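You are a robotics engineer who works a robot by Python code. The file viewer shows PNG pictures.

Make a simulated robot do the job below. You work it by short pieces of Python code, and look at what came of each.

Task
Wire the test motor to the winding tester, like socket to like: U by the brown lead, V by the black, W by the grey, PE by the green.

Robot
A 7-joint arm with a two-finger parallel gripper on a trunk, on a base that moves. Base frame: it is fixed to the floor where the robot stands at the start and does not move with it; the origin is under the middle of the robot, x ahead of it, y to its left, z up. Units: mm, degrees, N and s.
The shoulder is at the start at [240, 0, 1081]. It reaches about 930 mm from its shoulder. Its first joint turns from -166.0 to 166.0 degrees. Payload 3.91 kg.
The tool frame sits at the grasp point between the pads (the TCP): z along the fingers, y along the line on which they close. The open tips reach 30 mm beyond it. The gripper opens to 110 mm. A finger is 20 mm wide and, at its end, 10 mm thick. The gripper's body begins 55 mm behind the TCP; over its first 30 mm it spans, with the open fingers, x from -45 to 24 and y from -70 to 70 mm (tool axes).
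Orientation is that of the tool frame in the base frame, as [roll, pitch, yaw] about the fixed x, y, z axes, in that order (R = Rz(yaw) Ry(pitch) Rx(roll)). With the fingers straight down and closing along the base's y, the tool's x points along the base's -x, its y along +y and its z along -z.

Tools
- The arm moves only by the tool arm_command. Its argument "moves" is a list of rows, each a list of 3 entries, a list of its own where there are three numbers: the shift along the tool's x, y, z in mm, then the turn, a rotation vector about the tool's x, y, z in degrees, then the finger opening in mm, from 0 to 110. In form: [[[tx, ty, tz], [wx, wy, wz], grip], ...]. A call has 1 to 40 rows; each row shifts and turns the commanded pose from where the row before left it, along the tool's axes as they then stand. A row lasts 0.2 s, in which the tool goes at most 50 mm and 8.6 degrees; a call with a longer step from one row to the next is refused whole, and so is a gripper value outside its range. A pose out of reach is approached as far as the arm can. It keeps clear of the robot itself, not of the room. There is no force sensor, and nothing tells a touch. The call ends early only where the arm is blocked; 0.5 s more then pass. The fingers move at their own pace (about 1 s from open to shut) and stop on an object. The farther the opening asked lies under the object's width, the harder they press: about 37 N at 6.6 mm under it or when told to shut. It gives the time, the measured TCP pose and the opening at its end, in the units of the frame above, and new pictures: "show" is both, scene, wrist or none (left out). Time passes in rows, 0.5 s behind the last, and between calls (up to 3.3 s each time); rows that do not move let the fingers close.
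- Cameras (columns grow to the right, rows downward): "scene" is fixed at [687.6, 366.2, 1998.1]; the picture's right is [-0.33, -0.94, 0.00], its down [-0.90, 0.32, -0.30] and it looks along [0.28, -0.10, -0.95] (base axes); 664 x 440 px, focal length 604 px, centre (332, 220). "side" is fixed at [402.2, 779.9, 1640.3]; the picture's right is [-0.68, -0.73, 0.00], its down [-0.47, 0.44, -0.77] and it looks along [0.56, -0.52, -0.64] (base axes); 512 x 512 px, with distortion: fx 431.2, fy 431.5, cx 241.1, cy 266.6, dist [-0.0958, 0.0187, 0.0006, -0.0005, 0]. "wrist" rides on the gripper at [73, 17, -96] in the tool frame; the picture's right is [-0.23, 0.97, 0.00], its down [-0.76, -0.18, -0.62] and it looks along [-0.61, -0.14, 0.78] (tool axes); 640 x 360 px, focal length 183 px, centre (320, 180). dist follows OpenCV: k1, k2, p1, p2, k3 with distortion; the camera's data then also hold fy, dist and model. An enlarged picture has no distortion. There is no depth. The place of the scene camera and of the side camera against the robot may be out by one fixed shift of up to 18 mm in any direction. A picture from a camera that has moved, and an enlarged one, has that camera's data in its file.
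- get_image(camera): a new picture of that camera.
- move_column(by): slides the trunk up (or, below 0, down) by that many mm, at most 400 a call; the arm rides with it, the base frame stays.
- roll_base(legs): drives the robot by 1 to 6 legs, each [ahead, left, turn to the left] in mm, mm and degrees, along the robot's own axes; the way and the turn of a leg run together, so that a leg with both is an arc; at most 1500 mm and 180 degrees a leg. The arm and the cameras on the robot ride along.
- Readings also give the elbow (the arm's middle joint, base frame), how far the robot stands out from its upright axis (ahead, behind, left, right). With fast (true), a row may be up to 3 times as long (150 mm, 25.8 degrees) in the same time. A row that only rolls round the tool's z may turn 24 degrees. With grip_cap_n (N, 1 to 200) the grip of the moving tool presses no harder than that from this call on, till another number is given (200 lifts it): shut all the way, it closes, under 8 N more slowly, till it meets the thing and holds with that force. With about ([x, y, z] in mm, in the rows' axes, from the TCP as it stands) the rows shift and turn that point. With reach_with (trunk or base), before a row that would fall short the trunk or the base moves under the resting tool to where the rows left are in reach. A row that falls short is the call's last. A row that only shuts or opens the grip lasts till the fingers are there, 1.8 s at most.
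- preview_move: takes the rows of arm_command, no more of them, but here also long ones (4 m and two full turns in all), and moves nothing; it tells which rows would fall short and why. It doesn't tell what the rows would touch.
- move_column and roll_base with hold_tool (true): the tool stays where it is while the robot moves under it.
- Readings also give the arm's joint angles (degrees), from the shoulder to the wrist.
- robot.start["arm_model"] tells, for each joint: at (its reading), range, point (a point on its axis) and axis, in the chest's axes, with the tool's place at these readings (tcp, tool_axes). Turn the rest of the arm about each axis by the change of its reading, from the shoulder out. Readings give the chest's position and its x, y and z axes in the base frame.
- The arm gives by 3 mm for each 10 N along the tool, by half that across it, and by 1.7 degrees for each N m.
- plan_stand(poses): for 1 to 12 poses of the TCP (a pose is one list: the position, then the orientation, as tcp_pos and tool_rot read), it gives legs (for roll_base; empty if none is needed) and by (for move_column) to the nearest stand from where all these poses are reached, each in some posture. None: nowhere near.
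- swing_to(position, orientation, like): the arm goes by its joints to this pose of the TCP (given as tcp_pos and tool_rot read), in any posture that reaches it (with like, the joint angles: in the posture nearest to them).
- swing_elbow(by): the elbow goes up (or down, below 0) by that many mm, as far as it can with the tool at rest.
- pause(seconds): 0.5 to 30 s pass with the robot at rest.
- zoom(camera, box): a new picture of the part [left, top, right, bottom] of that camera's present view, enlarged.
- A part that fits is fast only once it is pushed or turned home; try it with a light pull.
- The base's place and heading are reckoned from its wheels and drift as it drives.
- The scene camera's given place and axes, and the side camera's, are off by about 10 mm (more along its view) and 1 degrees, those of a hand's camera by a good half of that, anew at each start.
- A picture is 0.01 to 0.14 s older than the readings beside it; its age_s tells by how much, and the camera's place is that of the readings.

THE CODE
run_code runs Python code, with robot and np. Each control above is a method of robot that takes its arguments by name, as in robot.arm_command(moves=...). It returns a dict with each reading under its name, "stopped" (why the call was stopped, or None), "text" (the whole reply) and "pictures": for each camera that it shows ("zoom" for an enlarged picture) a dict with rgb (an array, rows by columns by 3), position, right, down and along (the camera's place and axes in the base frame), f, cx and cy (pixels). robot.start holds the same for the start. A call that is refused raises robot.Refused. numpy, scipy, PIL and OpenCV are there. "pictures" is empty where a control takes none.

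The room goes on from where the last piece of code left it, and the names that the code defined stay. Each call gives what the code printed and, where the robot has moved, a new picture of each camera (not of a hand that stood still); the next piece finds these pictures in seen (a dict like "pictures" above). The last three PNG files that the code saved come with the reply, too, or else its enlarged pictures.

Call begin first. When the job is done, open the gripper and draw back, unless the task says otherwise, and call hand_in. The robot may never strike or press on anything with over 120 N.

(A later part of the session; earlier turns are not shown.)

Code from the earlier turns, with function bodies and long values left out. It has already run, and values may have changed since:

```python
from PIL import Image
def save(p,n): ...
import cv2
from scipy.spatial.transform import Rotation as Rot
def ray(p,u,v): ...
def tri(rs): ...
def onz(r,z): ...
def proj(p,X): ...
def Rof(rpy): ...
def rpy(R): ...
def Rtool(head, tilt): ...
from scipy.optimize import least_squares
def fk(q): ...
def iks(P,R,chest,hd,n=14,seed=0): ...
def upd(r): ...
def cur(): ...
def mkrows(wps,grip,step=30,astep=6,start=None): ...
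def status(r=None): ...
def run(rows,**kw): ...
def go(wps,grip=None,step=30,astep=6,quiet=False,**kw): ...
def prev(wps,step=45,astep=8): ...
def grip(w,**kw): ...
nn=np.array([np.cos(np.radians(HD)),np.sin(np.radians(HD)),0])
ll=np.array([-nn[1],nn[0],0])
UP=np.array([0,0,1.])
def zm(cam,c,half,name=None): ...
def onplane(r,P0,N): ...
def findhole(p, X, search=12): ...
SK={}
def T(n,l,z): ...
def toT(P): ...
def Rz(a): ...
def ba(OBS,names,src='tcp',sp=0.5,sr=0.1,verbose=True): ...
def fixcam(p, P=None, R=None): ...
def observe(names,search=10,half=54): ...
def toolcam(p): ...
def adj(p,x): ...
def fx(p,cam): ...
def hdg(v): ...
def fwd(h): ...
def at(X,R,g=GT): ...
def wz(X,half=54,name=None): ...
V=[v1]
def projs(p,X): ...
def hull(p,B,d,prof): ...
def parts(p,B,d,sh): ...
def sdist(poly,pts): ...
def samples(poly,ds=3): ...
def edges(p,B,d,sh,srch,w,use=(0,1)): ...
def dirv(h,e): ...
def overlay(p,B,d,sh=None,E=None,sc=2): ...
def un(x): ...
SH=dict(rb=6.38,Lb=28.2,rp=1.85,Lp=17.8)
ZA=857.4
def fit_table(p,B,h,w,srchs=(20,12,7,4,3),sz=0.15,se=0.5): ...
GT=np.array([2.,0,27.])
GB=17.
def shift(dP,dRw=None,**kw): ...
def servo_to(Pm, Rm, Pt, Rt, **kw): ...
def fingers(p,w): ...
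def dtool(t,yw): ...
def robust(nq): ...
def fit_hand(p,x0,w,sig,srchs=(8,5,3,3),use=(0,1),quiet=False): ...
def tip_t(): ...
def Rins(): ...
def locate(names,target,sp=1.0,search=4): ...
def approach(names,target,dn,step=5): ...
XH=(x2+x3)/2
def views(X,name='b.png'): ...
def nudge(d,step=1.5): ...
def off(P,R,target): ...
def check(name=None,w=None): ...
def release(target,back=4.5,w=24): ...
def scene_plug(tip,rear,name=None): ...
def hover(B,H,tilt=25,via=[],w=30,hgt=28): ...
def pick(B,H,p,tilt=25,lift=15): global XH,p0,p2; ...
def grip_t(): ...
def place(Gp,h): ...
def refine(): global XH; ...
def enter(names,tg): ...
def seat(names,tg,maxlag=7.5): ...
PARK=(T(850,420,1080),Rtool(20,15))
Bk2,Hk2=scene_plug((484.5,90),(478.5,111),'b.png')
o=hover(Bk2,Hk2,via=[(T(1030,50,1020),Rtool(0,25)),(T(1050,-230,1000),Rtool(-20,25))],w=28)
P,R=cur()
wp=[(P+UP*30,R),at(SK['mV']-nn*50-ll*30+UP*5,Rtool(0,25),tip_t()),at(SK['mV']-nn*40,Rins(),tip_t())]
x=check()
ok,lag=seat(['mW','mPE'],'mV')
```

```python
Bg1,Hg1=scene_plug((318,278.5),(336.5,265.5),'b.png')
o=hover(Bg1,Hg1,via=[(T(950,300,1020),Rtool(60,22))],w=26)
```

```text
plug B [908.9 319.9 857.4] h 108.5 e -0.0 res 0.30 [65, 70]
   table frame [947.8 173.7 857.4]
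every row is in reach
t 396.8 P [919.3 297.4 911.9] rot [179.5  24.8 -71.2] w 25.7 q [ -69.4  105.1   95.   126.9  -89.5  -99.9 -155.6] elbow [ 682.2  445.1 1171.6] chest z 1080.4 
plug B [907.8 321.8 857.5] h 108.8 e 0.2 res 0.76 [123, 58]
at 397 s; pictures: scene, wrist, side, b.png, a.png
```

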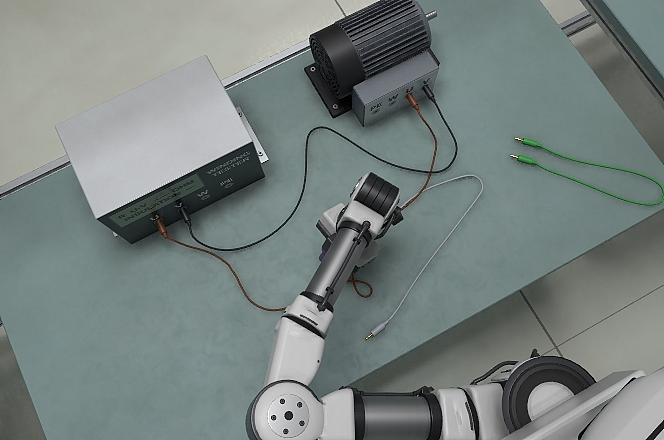

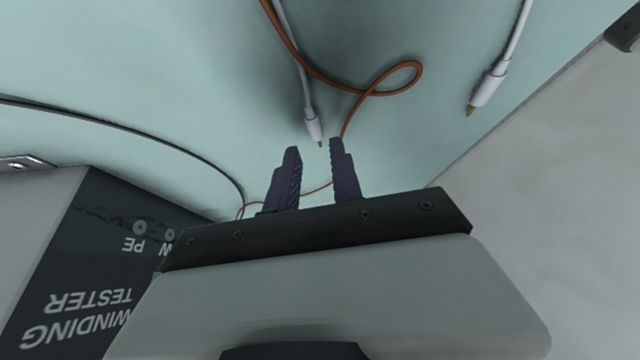

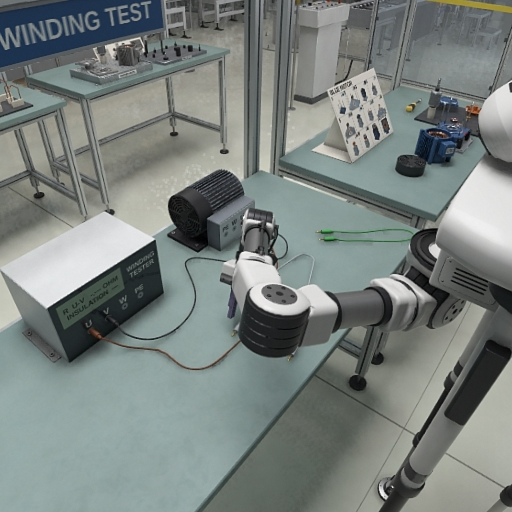

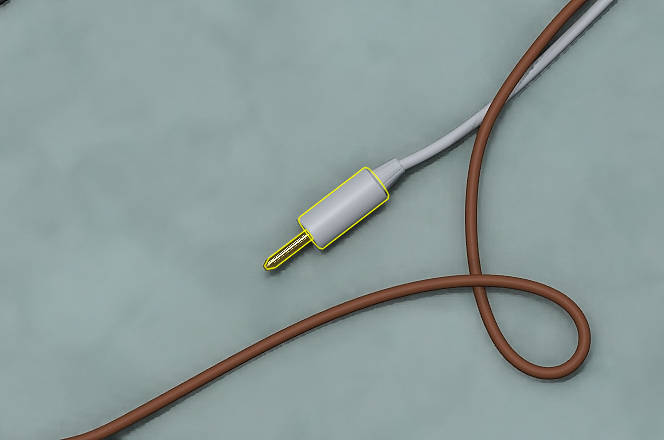

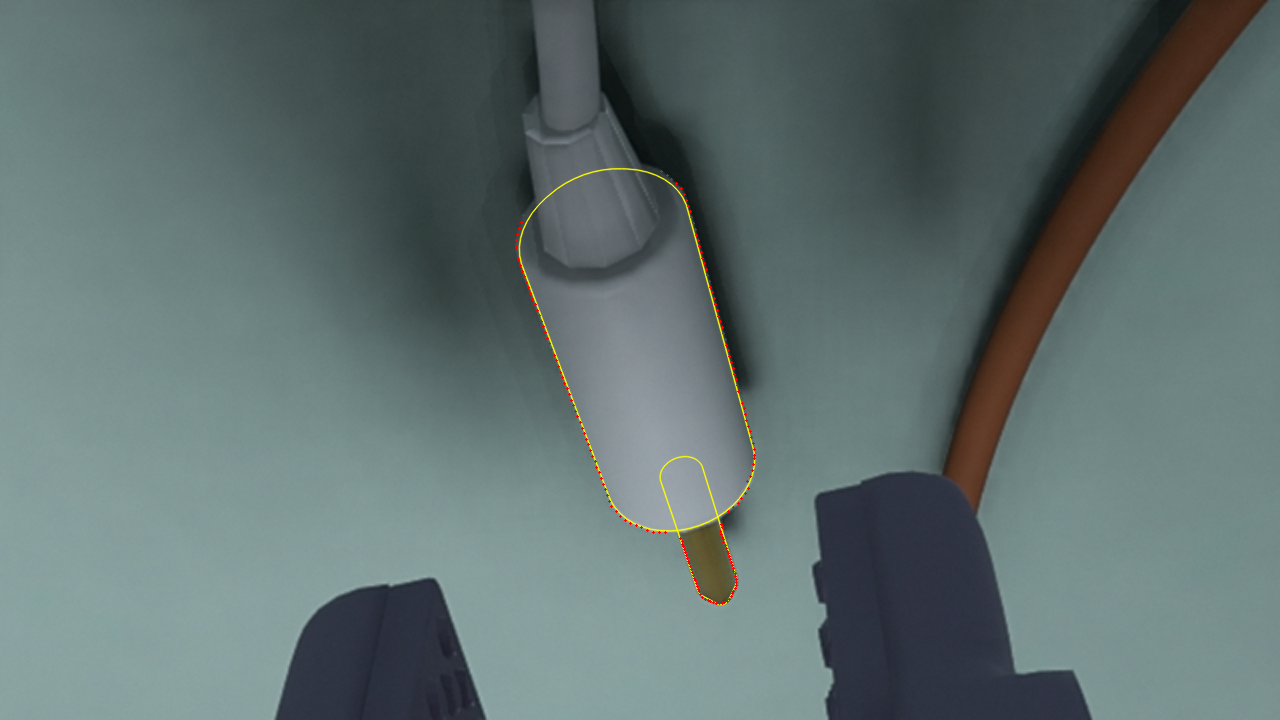

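```python
def fit_shape(p,B,h,w):
    x=np.r_[B[:2],h,SH['rb'],SH['Lb']]
    for srch in (6,4,3):
        sh=dict(SH,rb=x[3],Lb=x[4]);E=edges(p,np.r_[x[:2],ZA],fwd(x[2]),sh,srch,w)
        def f(x):
            PP=parts(p,np.r_[x[:2],ZA],fwd(x[2]),dict(SH,rb=x[3],Lb=x[4]))
            return np.concatenate([sdist(PP[j],E[j])[0] for j in(0,1)])
        s=least_squares(f,x,loss='soft_l1',max_nfev=25);x=s.x
    print(np.round(x,2).tolist(),np.median(np.abs(s.fun)).round(2));return x
B,H,p=o
xs=[fit_shape(p,B,H,26)]
for hh in (18,10):
    G=B-fwd(H)*GB
    servo_to(p['P'],p['R'],*at(G+UP*hh,Rtool(H,25),GT))
    p=wz(G+fwd(H)*5);xs.append(fit_shape(p,B,H,26))
print('brown for comparison');fit_shape(V[-1],np.array([869.6,-134.6,857.4]),-115.6,32)
```

```text
[907.79, 321.92, 108.75, 6.51, 28.9] 0.19
t 398.6 P [917.8 296.3 900.7] rot [-179.8   25.1  -71.2] w 25.7 q [ -69.3  104.4   96.4  127.7  -87.5  -99.3 -156.5] elbow [ 682.1  447.2 1164.3] chest z 1080.3 
[908.11, 321.47, 108.76, 6.49, 28.84] 0.2
t 399.6 P [917.4 295.8 891.1] rot [-179.8   25.1  -71.2] w 25.7 q [ -69.2  103.8   97.4  127.8  -86.5  -98.9 -156.8] elbow [ 681.   448.4 1158.7] chest z 1080.3 
[909.0, 320.48, 108.72, 6.45, 28.11] 0.23
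brown for comparison
[869.57, -134.74, -115.6, 6.33, 28.67] 0.29
at 400 s; pictures: scene, wrist, side, 932_zoom.png, 936_zoom.png
```

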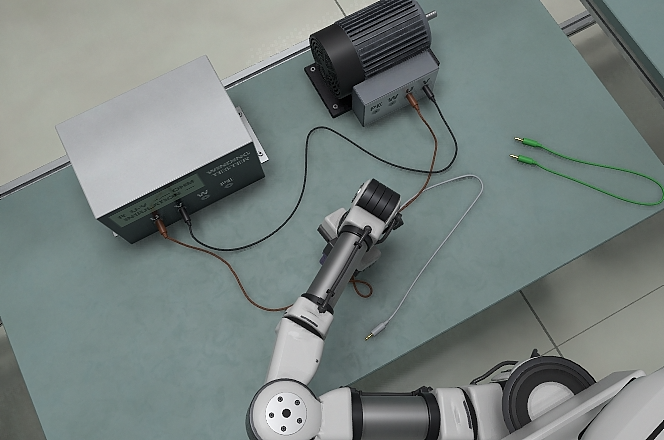

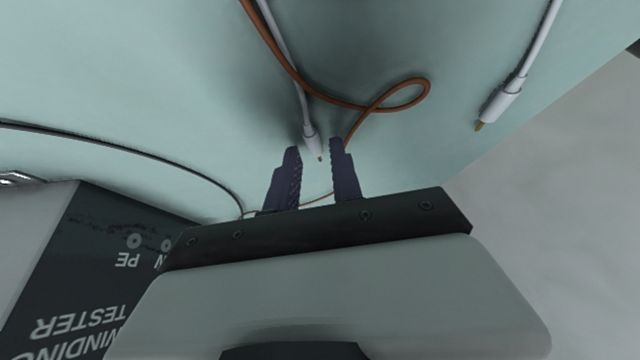

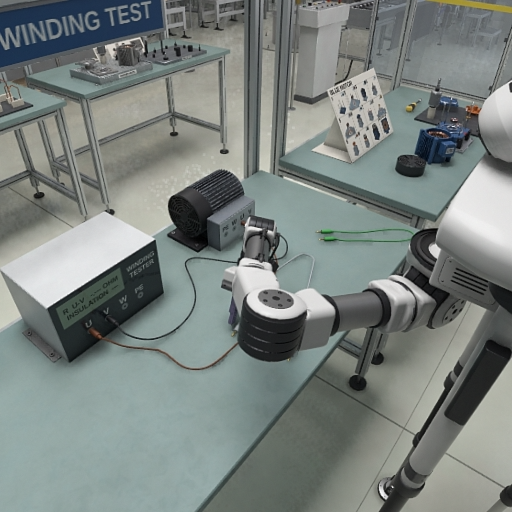

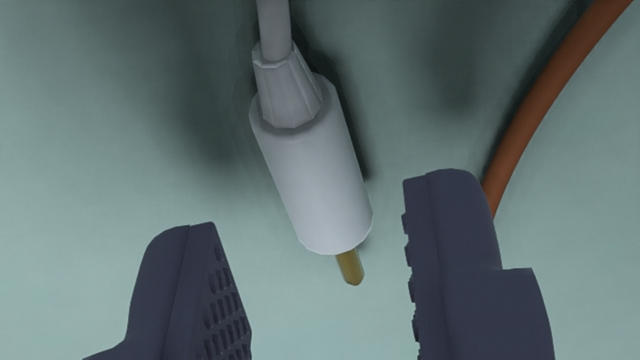

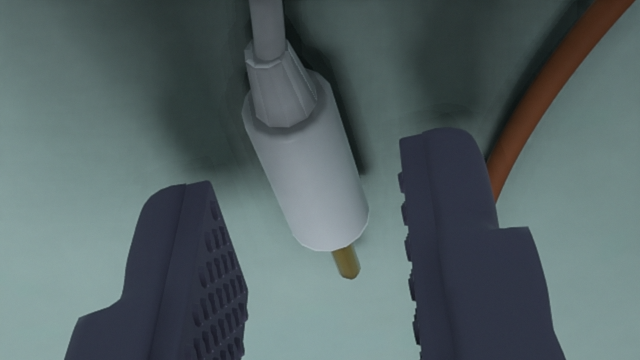

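```python
SH=dict(rb=6.48,Lb=28.5,rp=1.85,Lp=17.8)
grip(22);p=wz(G+fwd(H)*5)
pick(np.r_[np.mean([x[:2] for x in xs],0),ZA],108.75,p)
P,R=cur();g=grip_t()
wp=[(P+UP*12,R),at(T(990,230,890),Rtool(75,25),g),at(T(1040,280,898),Rtool(40,25),g)]
r=prev(wp)
if 'every row' in r['text']: go(wp,step=8,astep=4)
```

```text
t 400.4 P [917.4 295.9 891.2] rot [-179.8   25.1  -71.2] w 21.5 q [ -69.2  103.8   97.4  127.8  -86.5  -98.9 -156.8] elbow [ 681.   448.4 1158.7] chest z 1080.3 
t 401.6 P [916.8 295.6 889.7] rot [179.7  24.7 -71.4] w 21.5 q [ -69.2  103.3   97.7  127.6  -86.4  -98.7 -156.6] elbow [ 682.4  447.9 1158.6] chest z 1080.3 
plug B [908.8 321.3 857.4] h 108.8 e 0.2 res 0.32 [125, 48]
t 402.9 P [918.6 297.1 882.8] rot [-179.7   25.1  -71.2] w 21.5 q [ -68.8  102.9   98.6  127.7  -85.3  -98.5 -157.3] elbow [ 682.6  450.  1157.5] chest z 1080.3 
in hand [-13.02, 0.13, 34.06, 24.97, 0.04] tip [-29.16, 0.14, 41.57] grip [2.39, 0.12, 26.88] res 0.21 [124, 44]
t 403.7 P [918.6 297.1 882.8] rot [-179.7   25.1  -71.2] w 16.6 q [ -68.8  102.9   98.6  127.7  -85.3  -98.5 -157.3] elbow [ 682.6  450.  1157.5] chest z 1080.3 
t 404.3 P [918.7 297.1 882.9] rot [-179.7   25.1  -71.2] w 11.3 q [ -68.8  102.9   98.6  127.7  -85.3  -98.5 -157.3] elbow [ 682.6  450.  1157.5] chest z 1080.3 
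t 405.3 P [917.6 294.9 897.2] rot [-179.7   25.1  -71.2] w 11.3 q [ -69.1  104.1   97.3  127.7  -86.9  -98.8 -156.8] elbow [ 684.2  448.7 1166.2] chest z 1082.7 
in hand [-13.05, 0.05, 34.03, 24.89, -0.07] tip [-29.2, 0.02, 41.52] grip [2.37, 0.07, 26.88] res 0.34 [27, 0]
every row is in reach
t 410.7 P [975.9 435.  923.4] rot [-179.9   24.9 -139.5] w 11.3 q [-89.  102.1  92.9 118.7 -76.6 -70.  -65.5] elbow [ 566.2  468.8 1157.9] chest z 1080.6
at 411 s; pictures: scene, wrist, side, a.png
```

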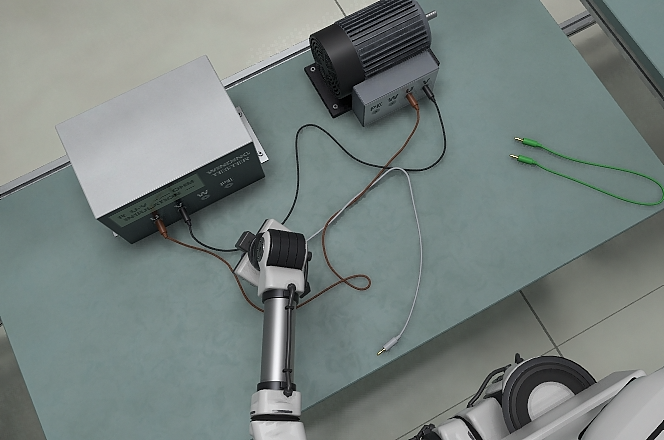

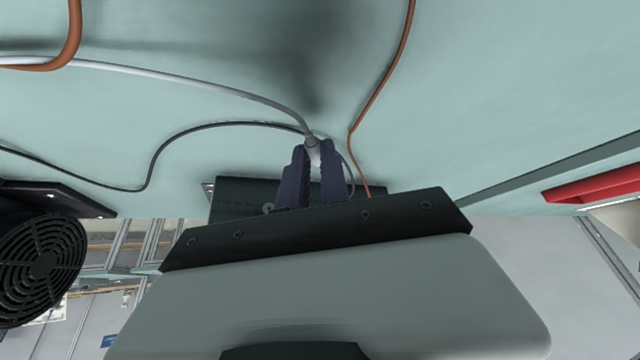

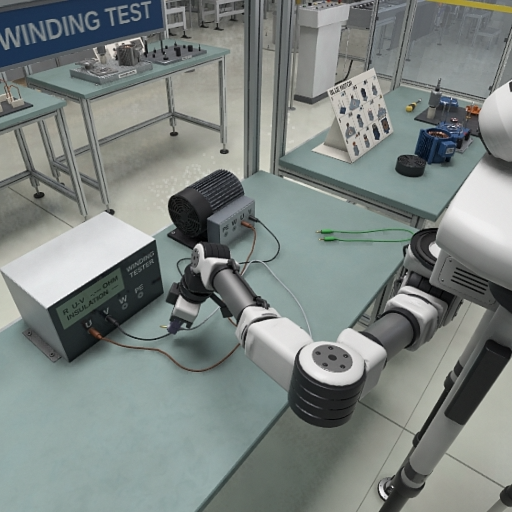

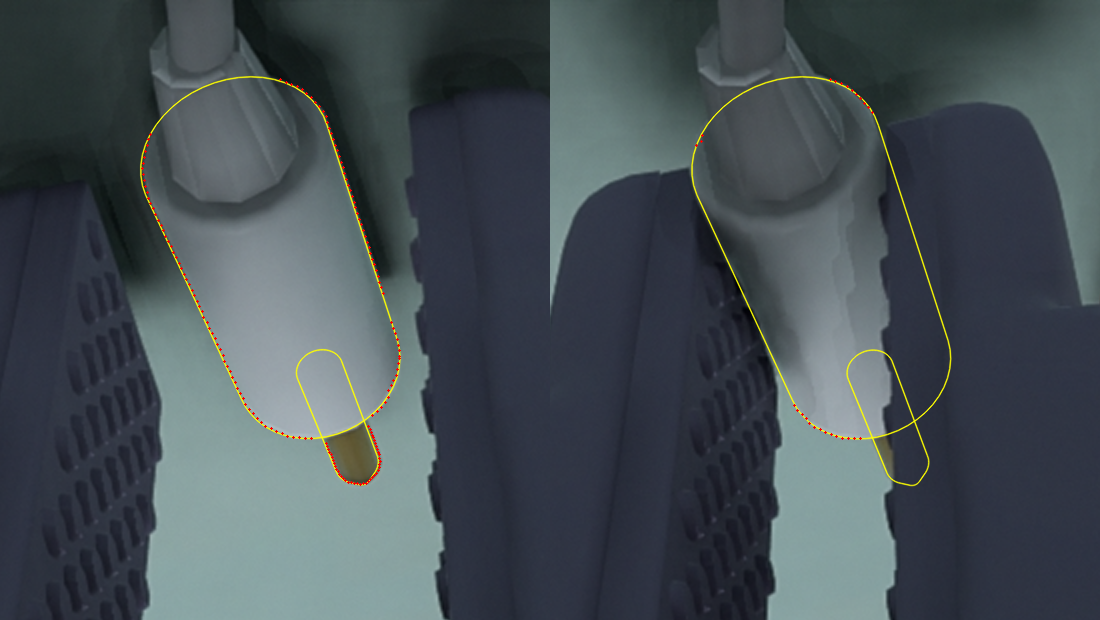

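```python
wp=[at(SK['tW']-nn*70-ll*8+UP*5,Rtool(20,25),tip_t()),at(SK['tW']-nn*40,Rins(),tip_t())]
go(wp,step=6,astep=3);upd(robot.pause(seconds=0.5))
x=check('a.png');P,R=locate(['tPE'],'tW')
s3=fx(zm('scene',(370,170),80,'c.png'),'scene')
```

```text
t 416.0 P [1036.8  476.2  926.4] rot [ 179.7   24.5 -171.2] w 11.3 q [-84.3  96.5  91.  100.7 -88.9 -64.4 -17.5] elbow [ 592.2  471.4 1124.2] chest z 1081.4 
in hand [-13.0, -0.06, 33.95, 24.7, -0.02] tip [-29.17, -0.06, 41.39] grip [2.45, -0.05, 26.85] res 0.20 [28, 0]
seen [] corr [0.0, 0.0, 0.0] cost 0.0 | tip-socket (n,l,z) [-39.47, -0.85, -0.98] head -0.14 elev -0.48
at 417 s; pictures: scene, wrist, side, a.png, c.png
```

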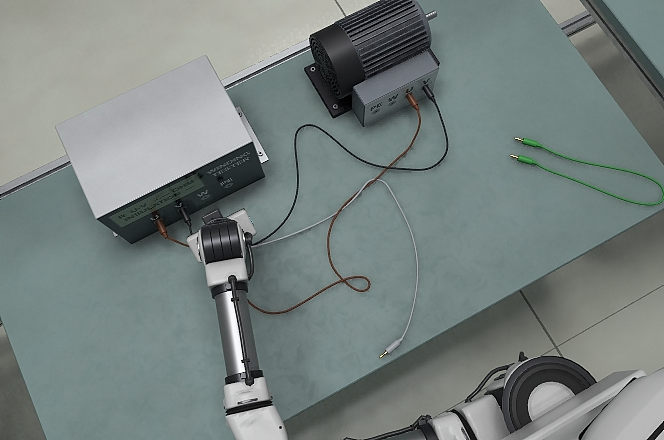

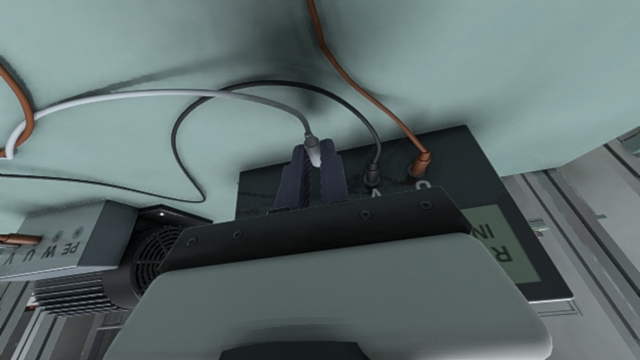

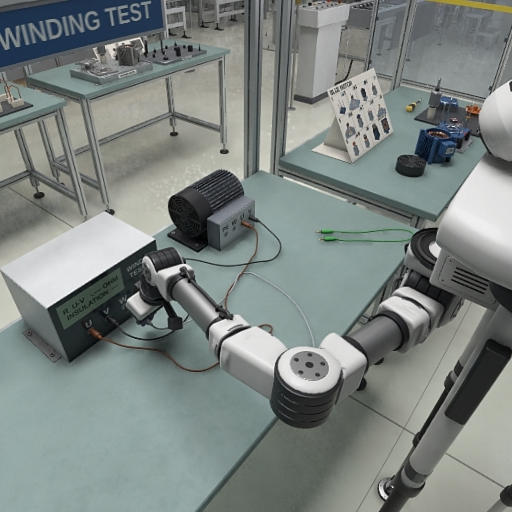

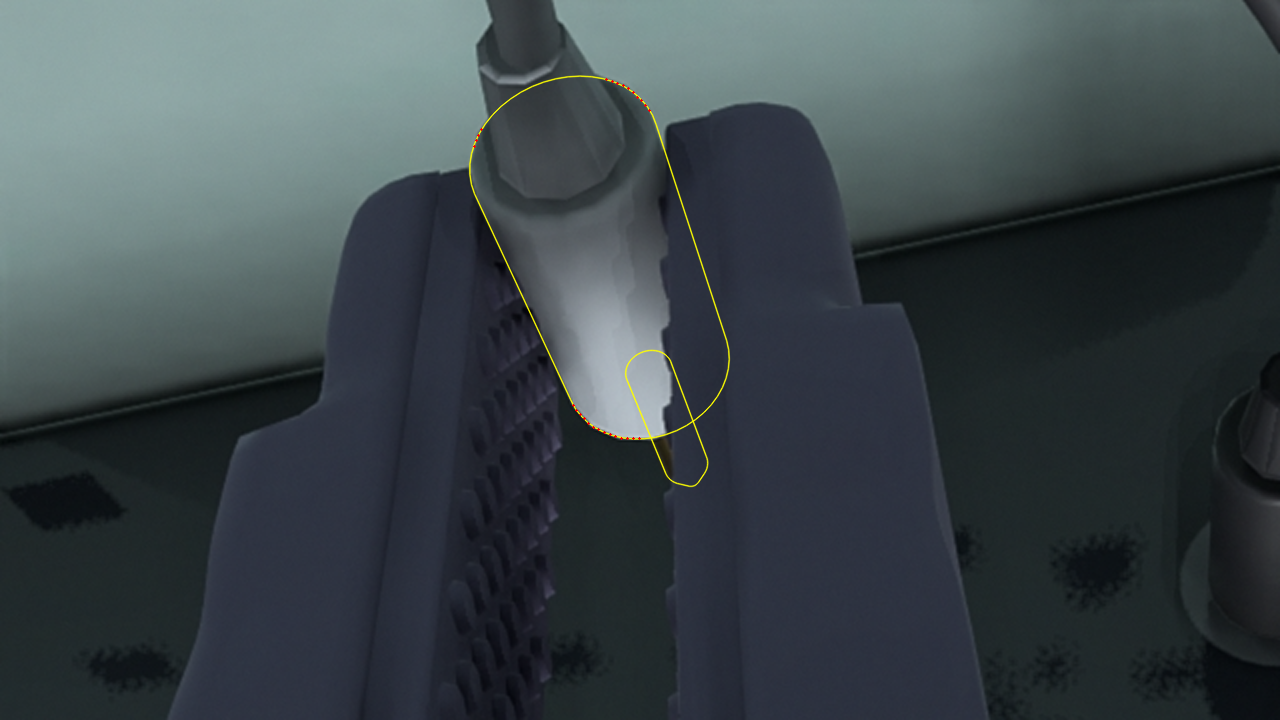

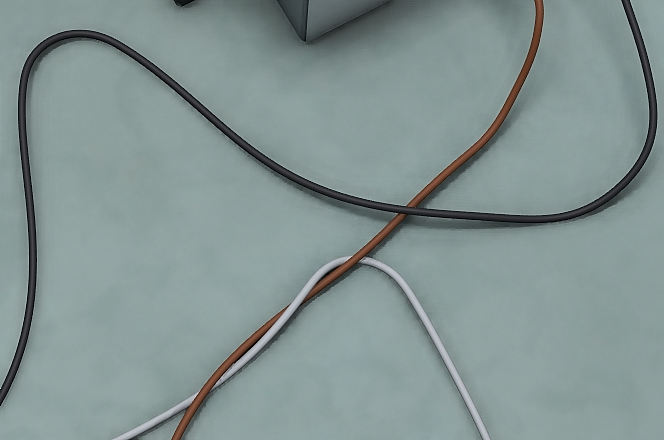

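```python
refine();print(enter(['tPE'],'tW'))
```

```text
in hand [-13.0, -0.0, 33.95, 24.87, -0.02] tip [-29.15, -0.01, 41.44] grip [2.42, 0.01, 26.8] res 0.37 [27, 0]
seen [] corr [0.0, 0.0, 0.0] cost 0.0 | tip-socket (n,l,z) [-39.55, -0.88, -0.92] head -0.09 elev -0.46
t 418.3 P [1054.6  480.6  928. ] rot [-179.8   25.1 -171. ] w 11.3 q [-81.6  97.   91.4  96.9 -89.9 -63.7 -16.6] elbow [ 607.1  468.5 1122. ] chest z 1079.4 
seen [] corr [0.0, 0.0, 0.0] cost 0.0 | tip-socket (n,l,z) [-20.3, 0.07, 1.18] head -0.03 elev 0.16
t 420.5 P [1070.   482.8  925.2] rot [-179.8   25.1 -171.1] w 11.3 q [-79.2  96.5  91.4  94.  -89.8 -64.  -15.9] elbow [ 622.2  470.7 1119. ] chest z 1079.4 
seen [] corr [0.0, 0.0, 0.0] cost 0.0 | tip-socket (n,l,z) [-5.84, 0.79, -0.79] head -0.14 elev 0.14
t 422.1 P [1074.1  483.2  926.5] rot [-179.8   25.1 -171. ] w 11.3 q [-78.5  96.4  91.4  93.3 -89.7 -64.2 -15.9] elbow [ 624.6  470.2 1115.8] chest z 1079.4 
seen ['tPE'] corr [-0.29, -0.28, -0.3] cost 0.1 | tip-socket (n,l,z) [-1.53, -0.8, 0.1] head -0.06 elev 0.17
t 422.8 P [1074.1  483.2  926.5] rot [-179.8   25.1 -171. ] w 11.3 q [-78.5  96.4  91.4  93.3 -89.7 -64.2 -15.9] elbow [ 624.6  470.2 1115.8] chest z 1079.4 
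seen ['tPE'] corr [-0.28, -0.26, -0.3] cost 0.1 | tip-socket (n,l,z) [-1.52, -0.78, 0.11] head -0.06 elev 0.17
t 423.8 P [1073.8  483.8  926.1] rot [-179.8   25.1 -171. ] w 11.3 q [-78.6  96.3  91.3  93.2 -89.8 -64.2 -15.7] elbow [ 629.6  468.9 1117.4] chest z 1079.4 
seen ['tPE'] corr [-0.25, -0.1, -0.37] cost 0.1 | tip-socket (n,l,z) [-1.45, 0.31, -0.21] head -0.12 elev 0.12
t 425.6 P [1078.8  484.5  926.2] rot [-179.7   25.1 -171.1] w 11.3 q [-77.6  96.1  91.2  91.9 -89.9 -64.4 -15.2] elbow [ 634.4  466.4 1118. ] chest z 1079.4 
seen ['tPE'] corr [0.1, 0.04, 0.14] cost 0.0 | tip-socket (n,l,z) [4.73, 0.04, -0.2] head -0.21 elev 0.13
in hand [-12.73, 0.03, 33.49, 24.25, 0.06] tip [-28.96, 0.05, 40.8] grip [2.77, 0.01, 26.51] res 0.22 [29, 1]
True
at 426 s; pictures: scene, wrist, side, a.png, b.png
```

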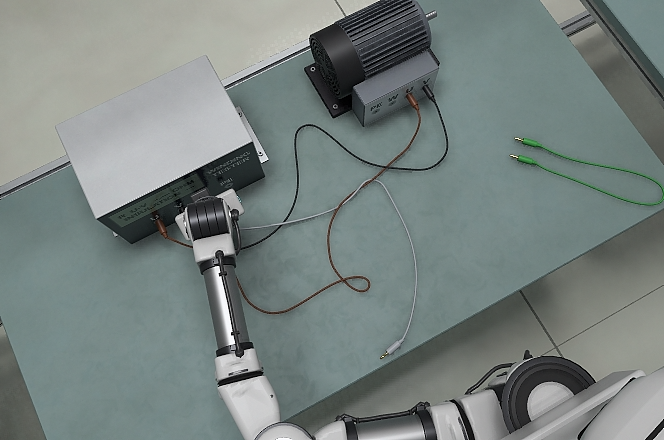

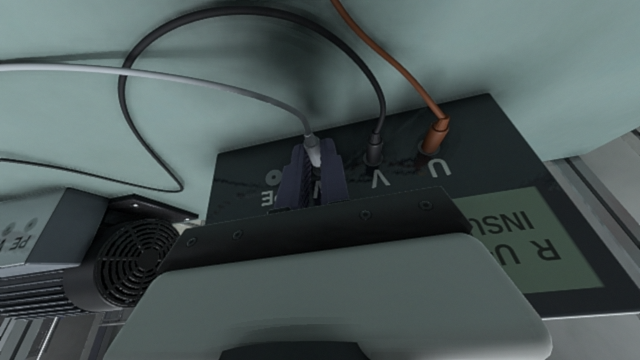

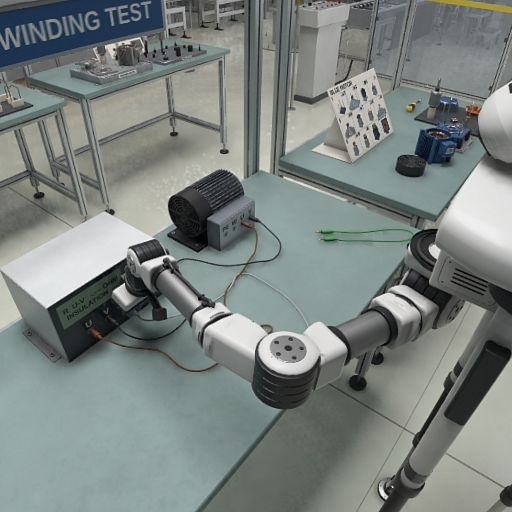

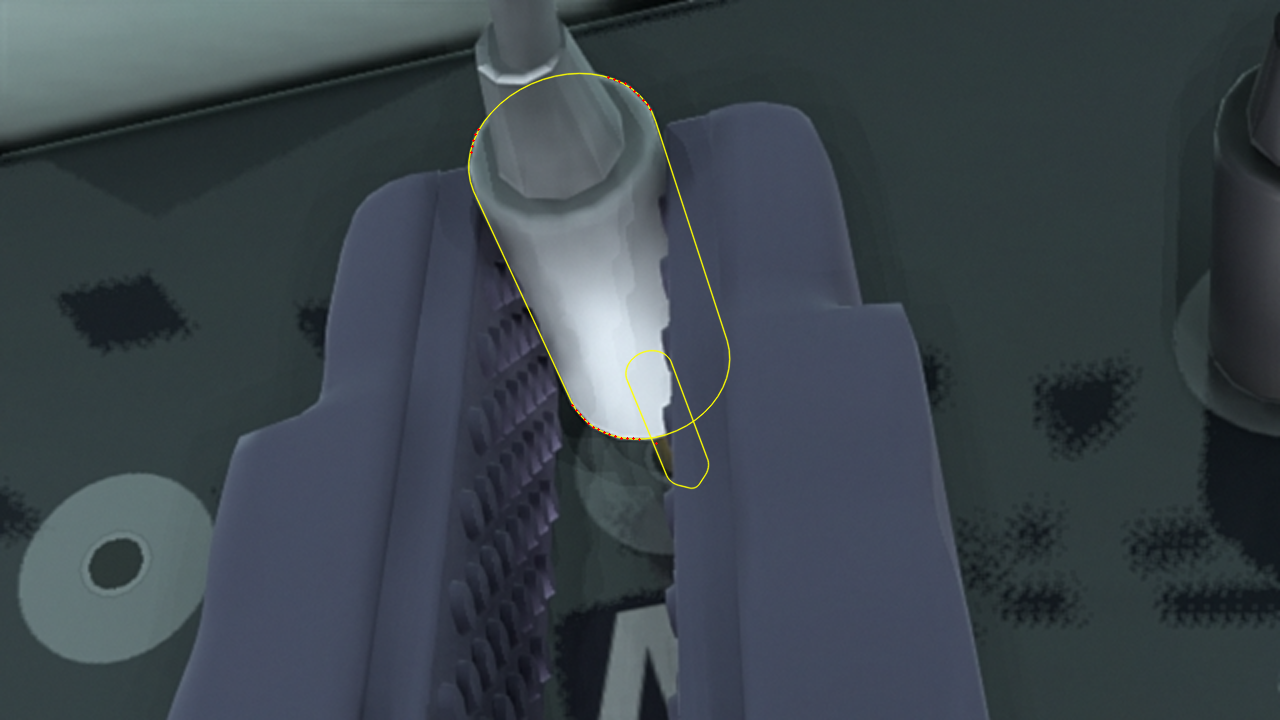

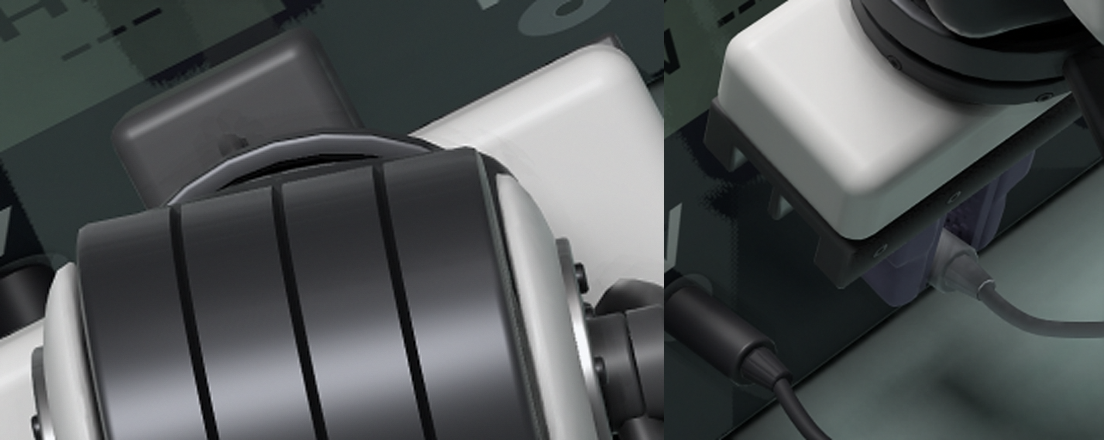

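```python
ok,lag=seat(['tPE'],'tW');print(ok,lag)
if ok:
    release('tW',back=lag-1,w=21)
    go([(T(1040,330,1030),Rtool(9,25)),PARK])
    Bg2,Hg2=scene_plug((380,358),(401,342),'b.png')
```

```text
seen ['tPE'] corr [0.1, 0.04, 0.14] cost 0.0 | tip-socket (n,l,z) [4.73, 0.04, -0.2] head -0.21 elev 0.13
t 427.4 P [1083.4  485.3  924.5] rot [-179.8   24.7 -171.1] w 11.3 q [-76.9  96.   91.2  90.9 -89.9 -64.7 -14.9] elbow [ 638.3  466.4 1115.3] chest z 1079.4 
seen ['tPE'] corr [0.31, -0.32, 0.76] cost 0.4 | tip-socket (n,l,z) [8.77, -0.09, -0.35] head -0.20 elev -0.15
      cmd 9.7 depth 8.8 lag 1.0
t 428.6 P [1087.3  486.   927.4] rot [-179.7   24.7 -171.2] w 11.3 q [-76.3  95.9  91.1  90.1 -90.1 -64.9 -14.5] elbow [ 640.6  466.9 1115.6] chest z 1079.4 
seen ['tPE'] corr [-0.37, -0.06, -0.54] cost 0.2 | tip-socket (n,l,z) [11.74, 0.12, -0.05] head -0.31 elev -0.19
      cmd 13.7 depth 11.7 lag 2.0
t 429.8 P [1089.6  485.1  927.1] rot [-179.8   24.2 -171.3] w 11.3 q [-75.7  95.9  91.1  89.3 -90.3 -65.4 -14.1] elbow [ 644.5  461.6 1114.5] chest z 1079.5 
seen ['tPE'] corr [0.06, 0.5, -0.29] cost 0.2 | tip-socket (n,l,z) [13.9, -0.13, -0.34] head -0.37 elev -0.66
      cmd 16.7 depth 13.9 lag 2.8
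t 430.8 P [1090.5  485.9  926.3] rot [-179.8   24.2 -171.2] w 11.3 q [-75.5  96.7  91.9  89.  -91.1 -64.7 -14.1] elbow [ 645.1  463.9 1120.2] chest z 1080.2 
seen ['tPE'] corr [0.3, 0.4, 0.16] cost 0.1 | tip-socket (n,l,z) [14.79, -0.05, -0.36] head -0.29 elev -0.68
      cmd 19.2 depth 14.8 lag 4.4
t 431.9 P [1092.4  486.1  926.4] rot [-179.9   24.3 -171.2] w 11.3 q [-75.1  96.6  91.9  88.6 -91.  -64.6 -14.2] elbow [ 649.1  466.5 1121. ] chest z 1080.2 
seen ['tPE'] corr [0.56, 0.22, 0.68] cost 0.4 | tip-socket (n,l,z) [17.78, -0.1, -0.36] head -0.25 elev -0.61
      cmd 21.2 depth 17.8 lag 3.5
t 433.0 P [1094.8  487.7  925.7] rot [-179.8   24.2 -171.1] w 11.3 q [-74.8  96.5  91.9  88.2 -91.1 -64.7 -13.9] elbow [ 653.7  460.7 1117.6] chest z 1080.2 
seen ['tPE'] corr [-0.18, -0.84, 0.38] cost 0.4 | tip-socket (n,l,z) [19.17, -0.17, -0.62] head -0.21 elev -0.69
      cmd 23.2 depth 19.2 lag 4.1
t 434.1 P [1095.   487.8  925.8] rot [-179.7   23.9 -171.1] w 11.3 q [-74.5  96.5  91.9  87.7 -91.4 -65.2 -13.7] elbow [ 652.   463.7 1117.8] chest z 1080.3 
seen ['tPE'] corr [0.23, -0.3, 0.57] cost 0.2 | tip-socket (n,l,z) [19.28, -0.19, -0.75] head -0.24 elev -1.04
      cmd 25.2 depth 19.3 lag 5.9
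in hand [-12.72, -0.02, 33.37, 23.97, -0.09] tip [-28.98, -0.05, 40.6] grip [2.82, 0.0, 26.46] res 0.28 [27, 0]
t 436.1 P [1094.4  487.6  925.2] rot [-179.9   25.1 -171.1] w 11.3 q [-75.5  96.3  91.7  89.2 -90.3 -63.9 -14.5] elbow [ 645.7  464.9 1118.5] chest z 1077.7 
seen ['tPE'] corr [-0.28, -0.42, -0.11] cost 0.1 | tip-socket (n,l,z) [19.1, -0.1, -0.17] head -0.19 elev 0.22
t 437.9 P [1095.   487.8  925.8] rot [-179.7   23.9 -171.1] w 11.3 q [-74.6  96.2  91.6  87.9 -90.9 -65.3 -13.9] elbow [ 652.7  464.6 1119.4] chest z 1079.7 
seen ['tPE'] corr [-0.11, -0.41, 0.15] cost 0.1 | tip-socket (n,l,z) [19.27, -0.15, -0.69] head -0.22 elev -0.97
home 19.3, under pull 19.1, pressed again 19.3
in hand [-12.73, -0.05, 33.42, 24.15, -0.14] tip [-28.97, -0.09, 40.71] grip [2.78, -0.01, 26.47] res 0.23 [28, 0]
True 5.94965945843466
t 439.5 P [1094.7  487.6  925.4] rot [-179.8   24.6 -171.2] w 11.3 q [-75.2  96.1  91.5  88.7 -90.4 -64.7 -14.3] elbow [ 648.   462.9 1118.2] chest z 1079.6 
t 440.3 P [1095.   487.8  926.2] rot [ 179.7   24.8 -171.3] w 21.3 q [-75.1  96.2  91.6  88.7 -89.9 -64.4 -14.5] elbow [ 645.5  463.6 1117.2] chest z 1079.6 
t 441.6 P [1078.9  484.6  962.2] rot [ 179.7   24.9 -171.2] w 21.3 q [-77.7  99.3  88.8  91.4 -92.9 -66.8 -14.7] elbow [ 629.8  467.7 1135.6] chest z 1077.9 
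t 442.8 P [1078.6  484.7  962.2] rot [ 179.7   24.9 -171.4] w 60.4 q [-77.7  99.3  88.8  91.5 -93.  -66.8 -14.6] elbow [ 629.8  467.7 1135.6] chest z 1077.9 
barrel front - socket [ 0.8 -0.5 -0. ] [8.9 0.4]
t 446.3 P [ 774.   547.5 1081. ] rot [-179.8   15.1 -159.9] w 60.4 q [-116.   100.    67.   106.9 -105.7  -93.4   -6.4] elbow [ 400.8  418.  1156. ] chest z 1079.2 
plug B [728.8 258.4 857.4] h 105.9 e 0.0 res 0.93 [52, 41]
   table frame [760.3 141.2 857.4]
at 446 s; pictures: scene, wrist, side, a.png, b.png
```

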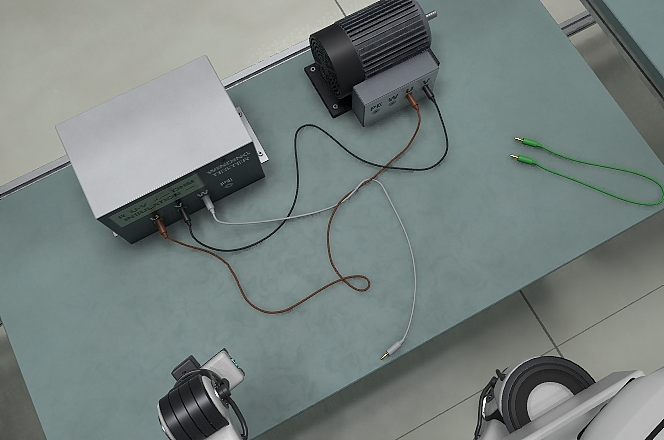

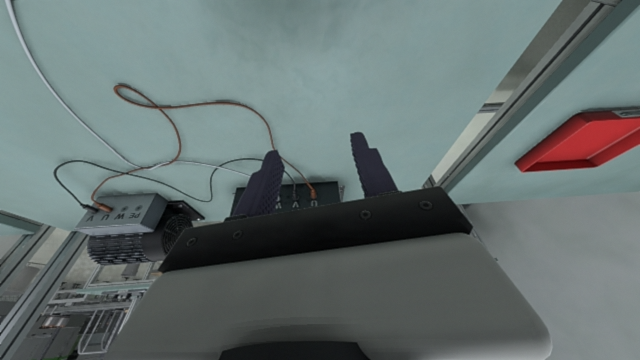

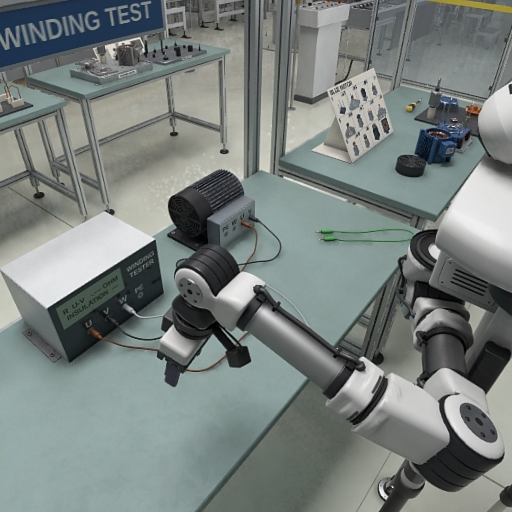

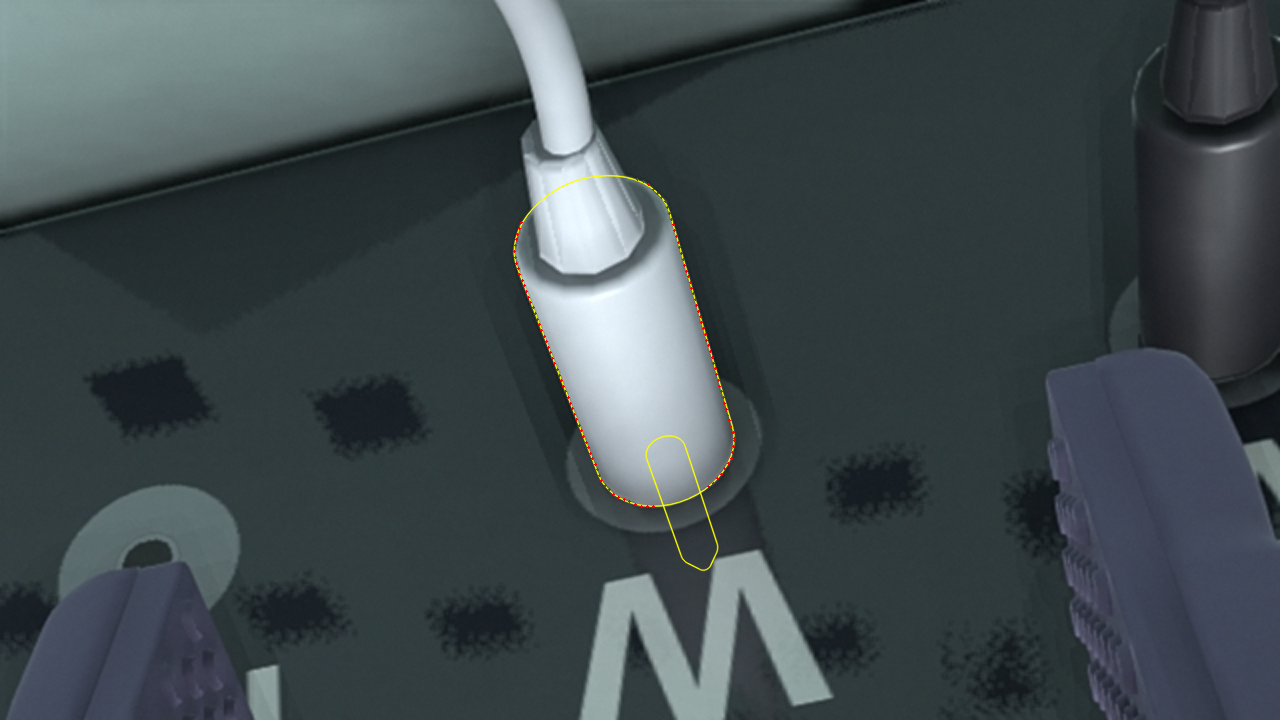

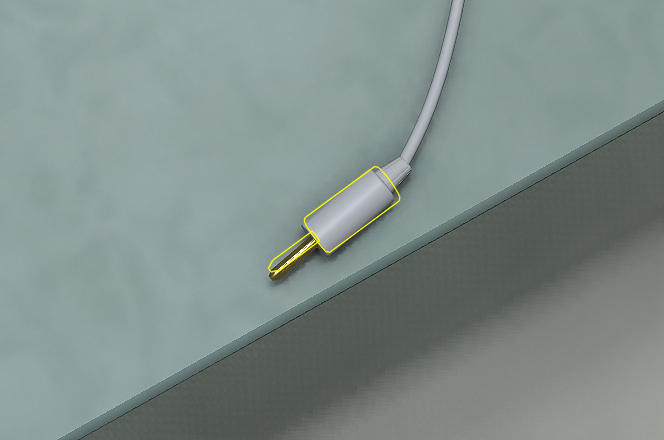

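```python
pz=fx(zm('scene',(390,350),40),'scene')
Bg2,Hg2,e,E=fit_table(pz,Bg2+T(-1,0,0),112.,None,srchs=(10,6,4,3,2),sz=0.05,se=0.1)
Image.fromarray(overlay(pz,Bg2,dirv(Hg2,0),None,None,1)).save('b.png')
G=Bg2-fwd(Hg2)*GB;print(toT(G))
print('direct');prev([(T(880,280,1020),Rtool(70,22)),at(G+UP*90,Rtool(Hg2,25),GT),at(G,Rtool(Hg2,25),GT)])
G2=Bg2-fwd(Hg2)*14
print('reverse');prev([(T(830,300,1020),Rtool(-30,20)),at(G2+UP*90,Rtool(Hg2-180,22),GT),at(G2,Rtool(Hg2-180,22),GT)])
```

```text
plug B [727.3 259.7 857.4] h 109.8 e -0.0 res 0.55 [94, 105]
[762.2 126.  857.4]
direct
would fall short: row 10, 11, 12, 13, 14 (row 10: joint 4 at its end (1 is at the shoulder); short by 32.0 mm and 6.0 degrees; the last pose is in reach with the trunk moved by -250.0 mm; with reach_with the robot looks for a place from which the rows are in reach)
reverse
would fall short: row 13, 14, 15 (row 13: joint 4 at its end (1 is at the shoulder); short by 14.0 mm and 3.0 degrees; the last pose is in reach with the trunk moved by -150.0 mm; with reach_with the robot looks for a place from which the rows are in reach)
at 446 s; pictures: scene, wrist, side, b.png
```

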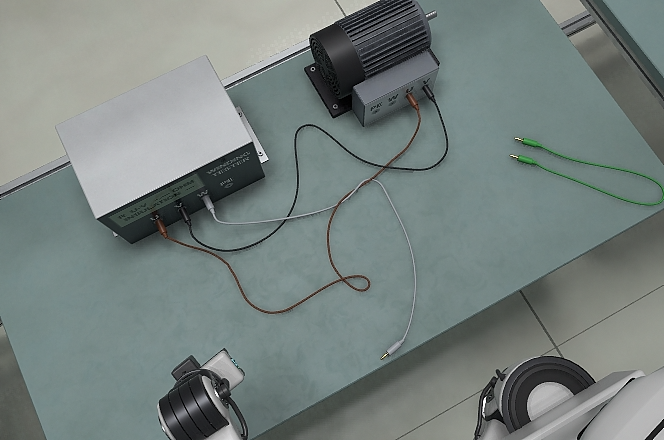

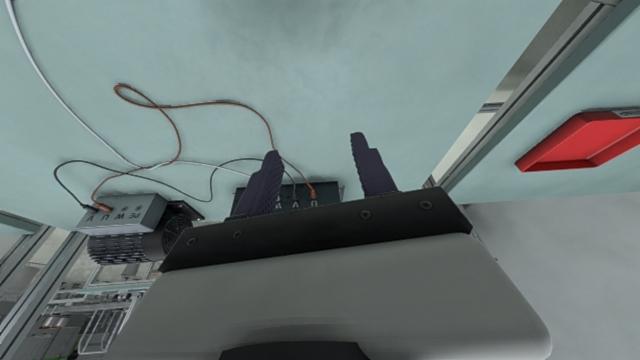

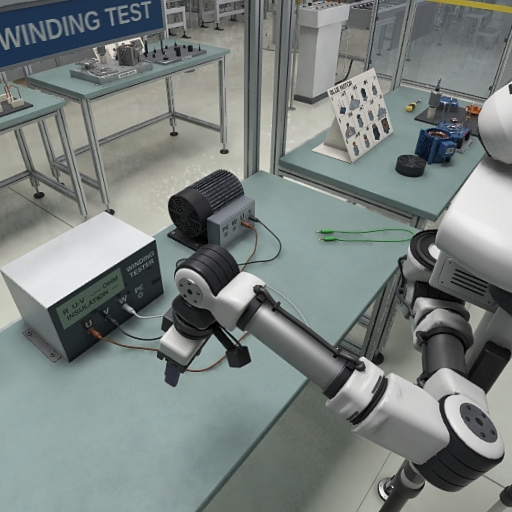

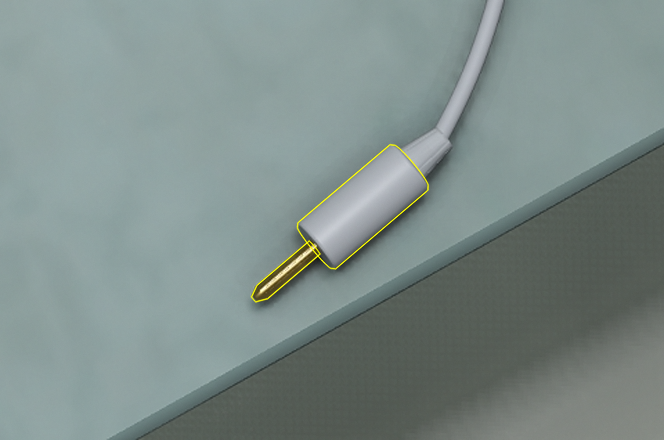

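```python
def ik1(P,R,chest,hd,qi,q2=100):
    Rc=Rz(hd);p=Rc.T@(np.array(P)-chest);Rr=Rot.from_matrix(Rc.T@R)
    def f(q):
        a,b,_=fk(q);return np.r_[a-p,200*(Rot.from_matrix(b)*Rr.inv()).as_rotvec(),(q[1]-q2)*.5]
    s=least_squares(f,qi,max_nfev=60);return s.x,s.cost
Be1,He1=scene_plug((514,139),(537,145));Be2,He2=scene_plug((510,155.5),(533,162))
tg=[('g2',at(G,Rtool(Hg2,25),GT),[-70,100,95,130,-88,-98,-157]),('mW',at(SK['mW']+nn*18,Rins(),tip_t()),[-30,100,95,100,-78,-75,-75]),
('e1',at(Be1-fwd(He1)*GB,Rtool(He1,25),GT),[10,100,97,80,-85,-105,-150]),('e2',at(Be2-fwd(He2)*GB,Rtool(He2,25),GT),[10,100,97,80,-85,-105,-150]),('tPE',at(SK['tPE']+nn*18,Rins(),tip_t()),[-70,100,92,90,-90,-65,-15])]
for n_,l_ in [(348,18),(220,18),(200,-60),(180,-60),(200,-140),(250,-140)]:
    ch=T(n_+139,l_,1085);print(n_,l_)
    for nm,(P,R),qi in tg:
        q,c=ik1(P,R,ch,9.3,qi);print('   ',nm,q,round(c,1))
```

```text
plug B [1034.2 -152.3  857.4] h 52.2 e -0.0 res 0.19 [64, 67]
   table frame [ 997.7 -312.3  857.4]
plug B [1002.8 -127.7  857.4] h 52.1 e -0.0 res 0.18 [66, 68]
   table frame [ 970.5 -283.   857.4]
348 18
    g2 [ -82.5  100.    96.8  160.   -86.1 -103.3 -177.7] 0.0
    mW [-37.1 100.   93.9 103.9 -75.3 -74.4 -70.3] 0.0
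    e1 [   3.6  100.   101.2   98.4  -83.6  -97.7 -143.6] 0.0
    e2 [  -0.6  100.   100.   107.2  -83.6  -98.9 -148.2] 0.0
    tPE [-73.4 100.   95.3  94.7 -90.1 -60.8 -23. ] 0.0
220 18
    g2 [ -70.3  100.    97.1  138.4  -86.2 -102.3 -167.8] 0.0
    mW [-23.6 100.   99.7  72.1 -83.2 -67.6 -51.5] 0.0
    e1 [   6.   100.   105.8   75.5  -82.8  -91.1 -123.7] 0.0
    e2 [  -0.1  100.   103.3   86.6  -81.2  -93.  -128.6] 0.0
    tPE [ -50.9  100.   102.5   60.8 -101.1  -59.5   -9. ] 0.0
200 -60
    g2 [ -80.   100.    97.4  132.7  -80.9 -100.  -152.5] 0.0
    mW [-29.4 100.  100.3  69.2 -86.5 -64.9 -42.4] 0.0
    e1 [  -5.9  100.   103.7   84.7  -79.9  -90.4 -121.6] 0.0
    e2 [ -11.8  100.   101.8   94.5  -78.6  -91.8 -125.4] 0.0
    tPE [ -42.7  100.   114.7   35.8 -121.2  -59.9   12.4] 0.0
180 -60
    g2 [ -77.5  100.    97.7  129.2  -81.1  -99.8 -151.4] 0.0
    mW [-26.  100.  102.2  62.3 -89.3 -63.9 -38.5] 0.0
    e1 [  -4.6  100.   104.7   80.2  -80.3  -89.1 -118.5] 0.0
    e2 [ -10.9  100.   102.6   90.5  -78.7  -90.7 -122.4] 0.0
    tPE [ -25.8   99.1  179.8   13.9 -191.8  -62.9   29.4] 0.7
200 -140
    g2 [ -89.1  100.    97.8  127.5  -76.7  -96.5 -138.7] 0.0
    mW [-36.8 100.  100.3  69.5 -89.  -63.  -34.8] 0.0
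    e1 [ -18.2  100.   101.8   95.1  -77.2  -89.8 -120.2] 0.0
    e2 [ -24.2  100.   100.4  103.7  -76.1  -90.9 -122.7] 0.0
    tPE [ -37.2   94.7  118.3   12.  -130.3  -63.7   29.4] 140.6
250 -140
    g2 [ -96.9  100.    97.2  135.5  -75.5  -96.7 -139. ] 0.0
    mW [-44.6 100.   97.2  84.1 -84.1 -64.8 -42.5] 0.0
    e1 [ -20.6  100.   100.3  105.   -77.1  -92.6 -127.3] 0.0
    e2 [ -26.2  100.    99.3  113.   -76.3  -93.5 -129.7] 0.0
    tPE [ -51.3  100.   113.5   37.4 -123.2  -60.7   20.1] 0.0
at 446 s; pictures: 1049_zoom.png, 1050_zoom.png
```

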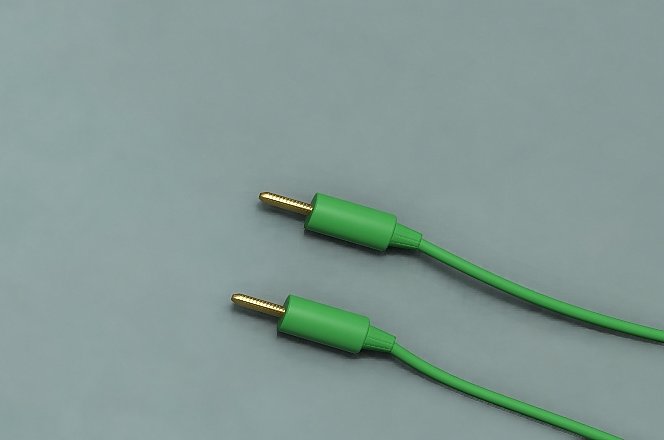

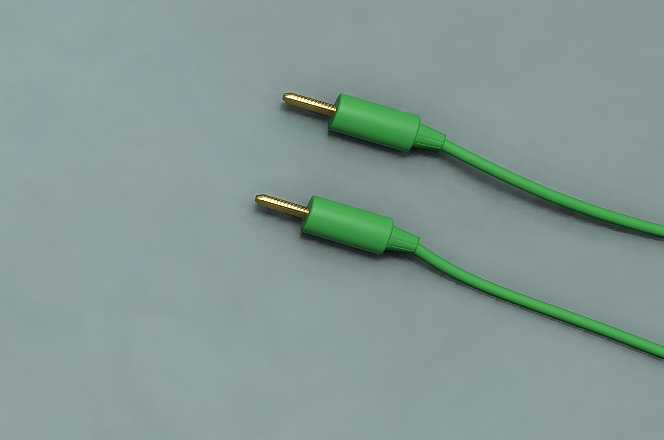

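```python
r=upd(robot.roll_base(legs=[[-128,-38,0]]));print(r['text'])
wp=[(T(950,330,1020),Rtool(9,30)),(T(1060,270,965),Rtool(9,35))]
r=prev(wp)
if 'every row' in r['text']: go(wp,grip=80);upd(robot.pause(seconds=0.5))
OB2=[observe(['tPE'],12)];print(OB2[0]['xy'])
p=wz(SK['tPE']);im=np.asarray(p['rgb']).astype(np.uint8).copy();cv2.circle(im,tuple(int(v) for v in proj(p,SK['tPE'])),4,(255,255,0),1);Image.fromarray(im).save('a.png')
```

```text
t: 447.9
tcp_pos: [653.3, 489.8, 1080.3]
tool_rot: [-179.8, 15.0, -159.9]
gripper_width: 60.4
joint angles: [-115.9, 100.1, 67.1, 106.9, -105.7, -93.4, -6.4]
elbow: [279.4, 359.2, 1154.4]
trunk travel left (down, up): [-593.0, 89.0]
robot x, y, heading: [220.4, 17.3, 9.4]
stands out: [533.0, 340.0, 455.0, 340.0]
chest position: [359.5, 37.8, 1078.7]
chest axes: [[0.9869, 0.1614, 0.0002], [-0.1614, 0.9869, 0.0001], [-0.0002, -0.0002, 1.0]]
every row is in reach
t 451.1 P [1006.3  432.1  965.6] rot [ 180.    34.9 -171.2] w 80.3 q [-74.2  88.2  81.4  88.3 -79.6 -64.8 -14.6] elbow [ 532.4  408.  1081.1] chest z 1087.4 
{'tPE': array([-0. , -0.1])}
at 452 s; pictures: scene, wrist, side, a.png
```

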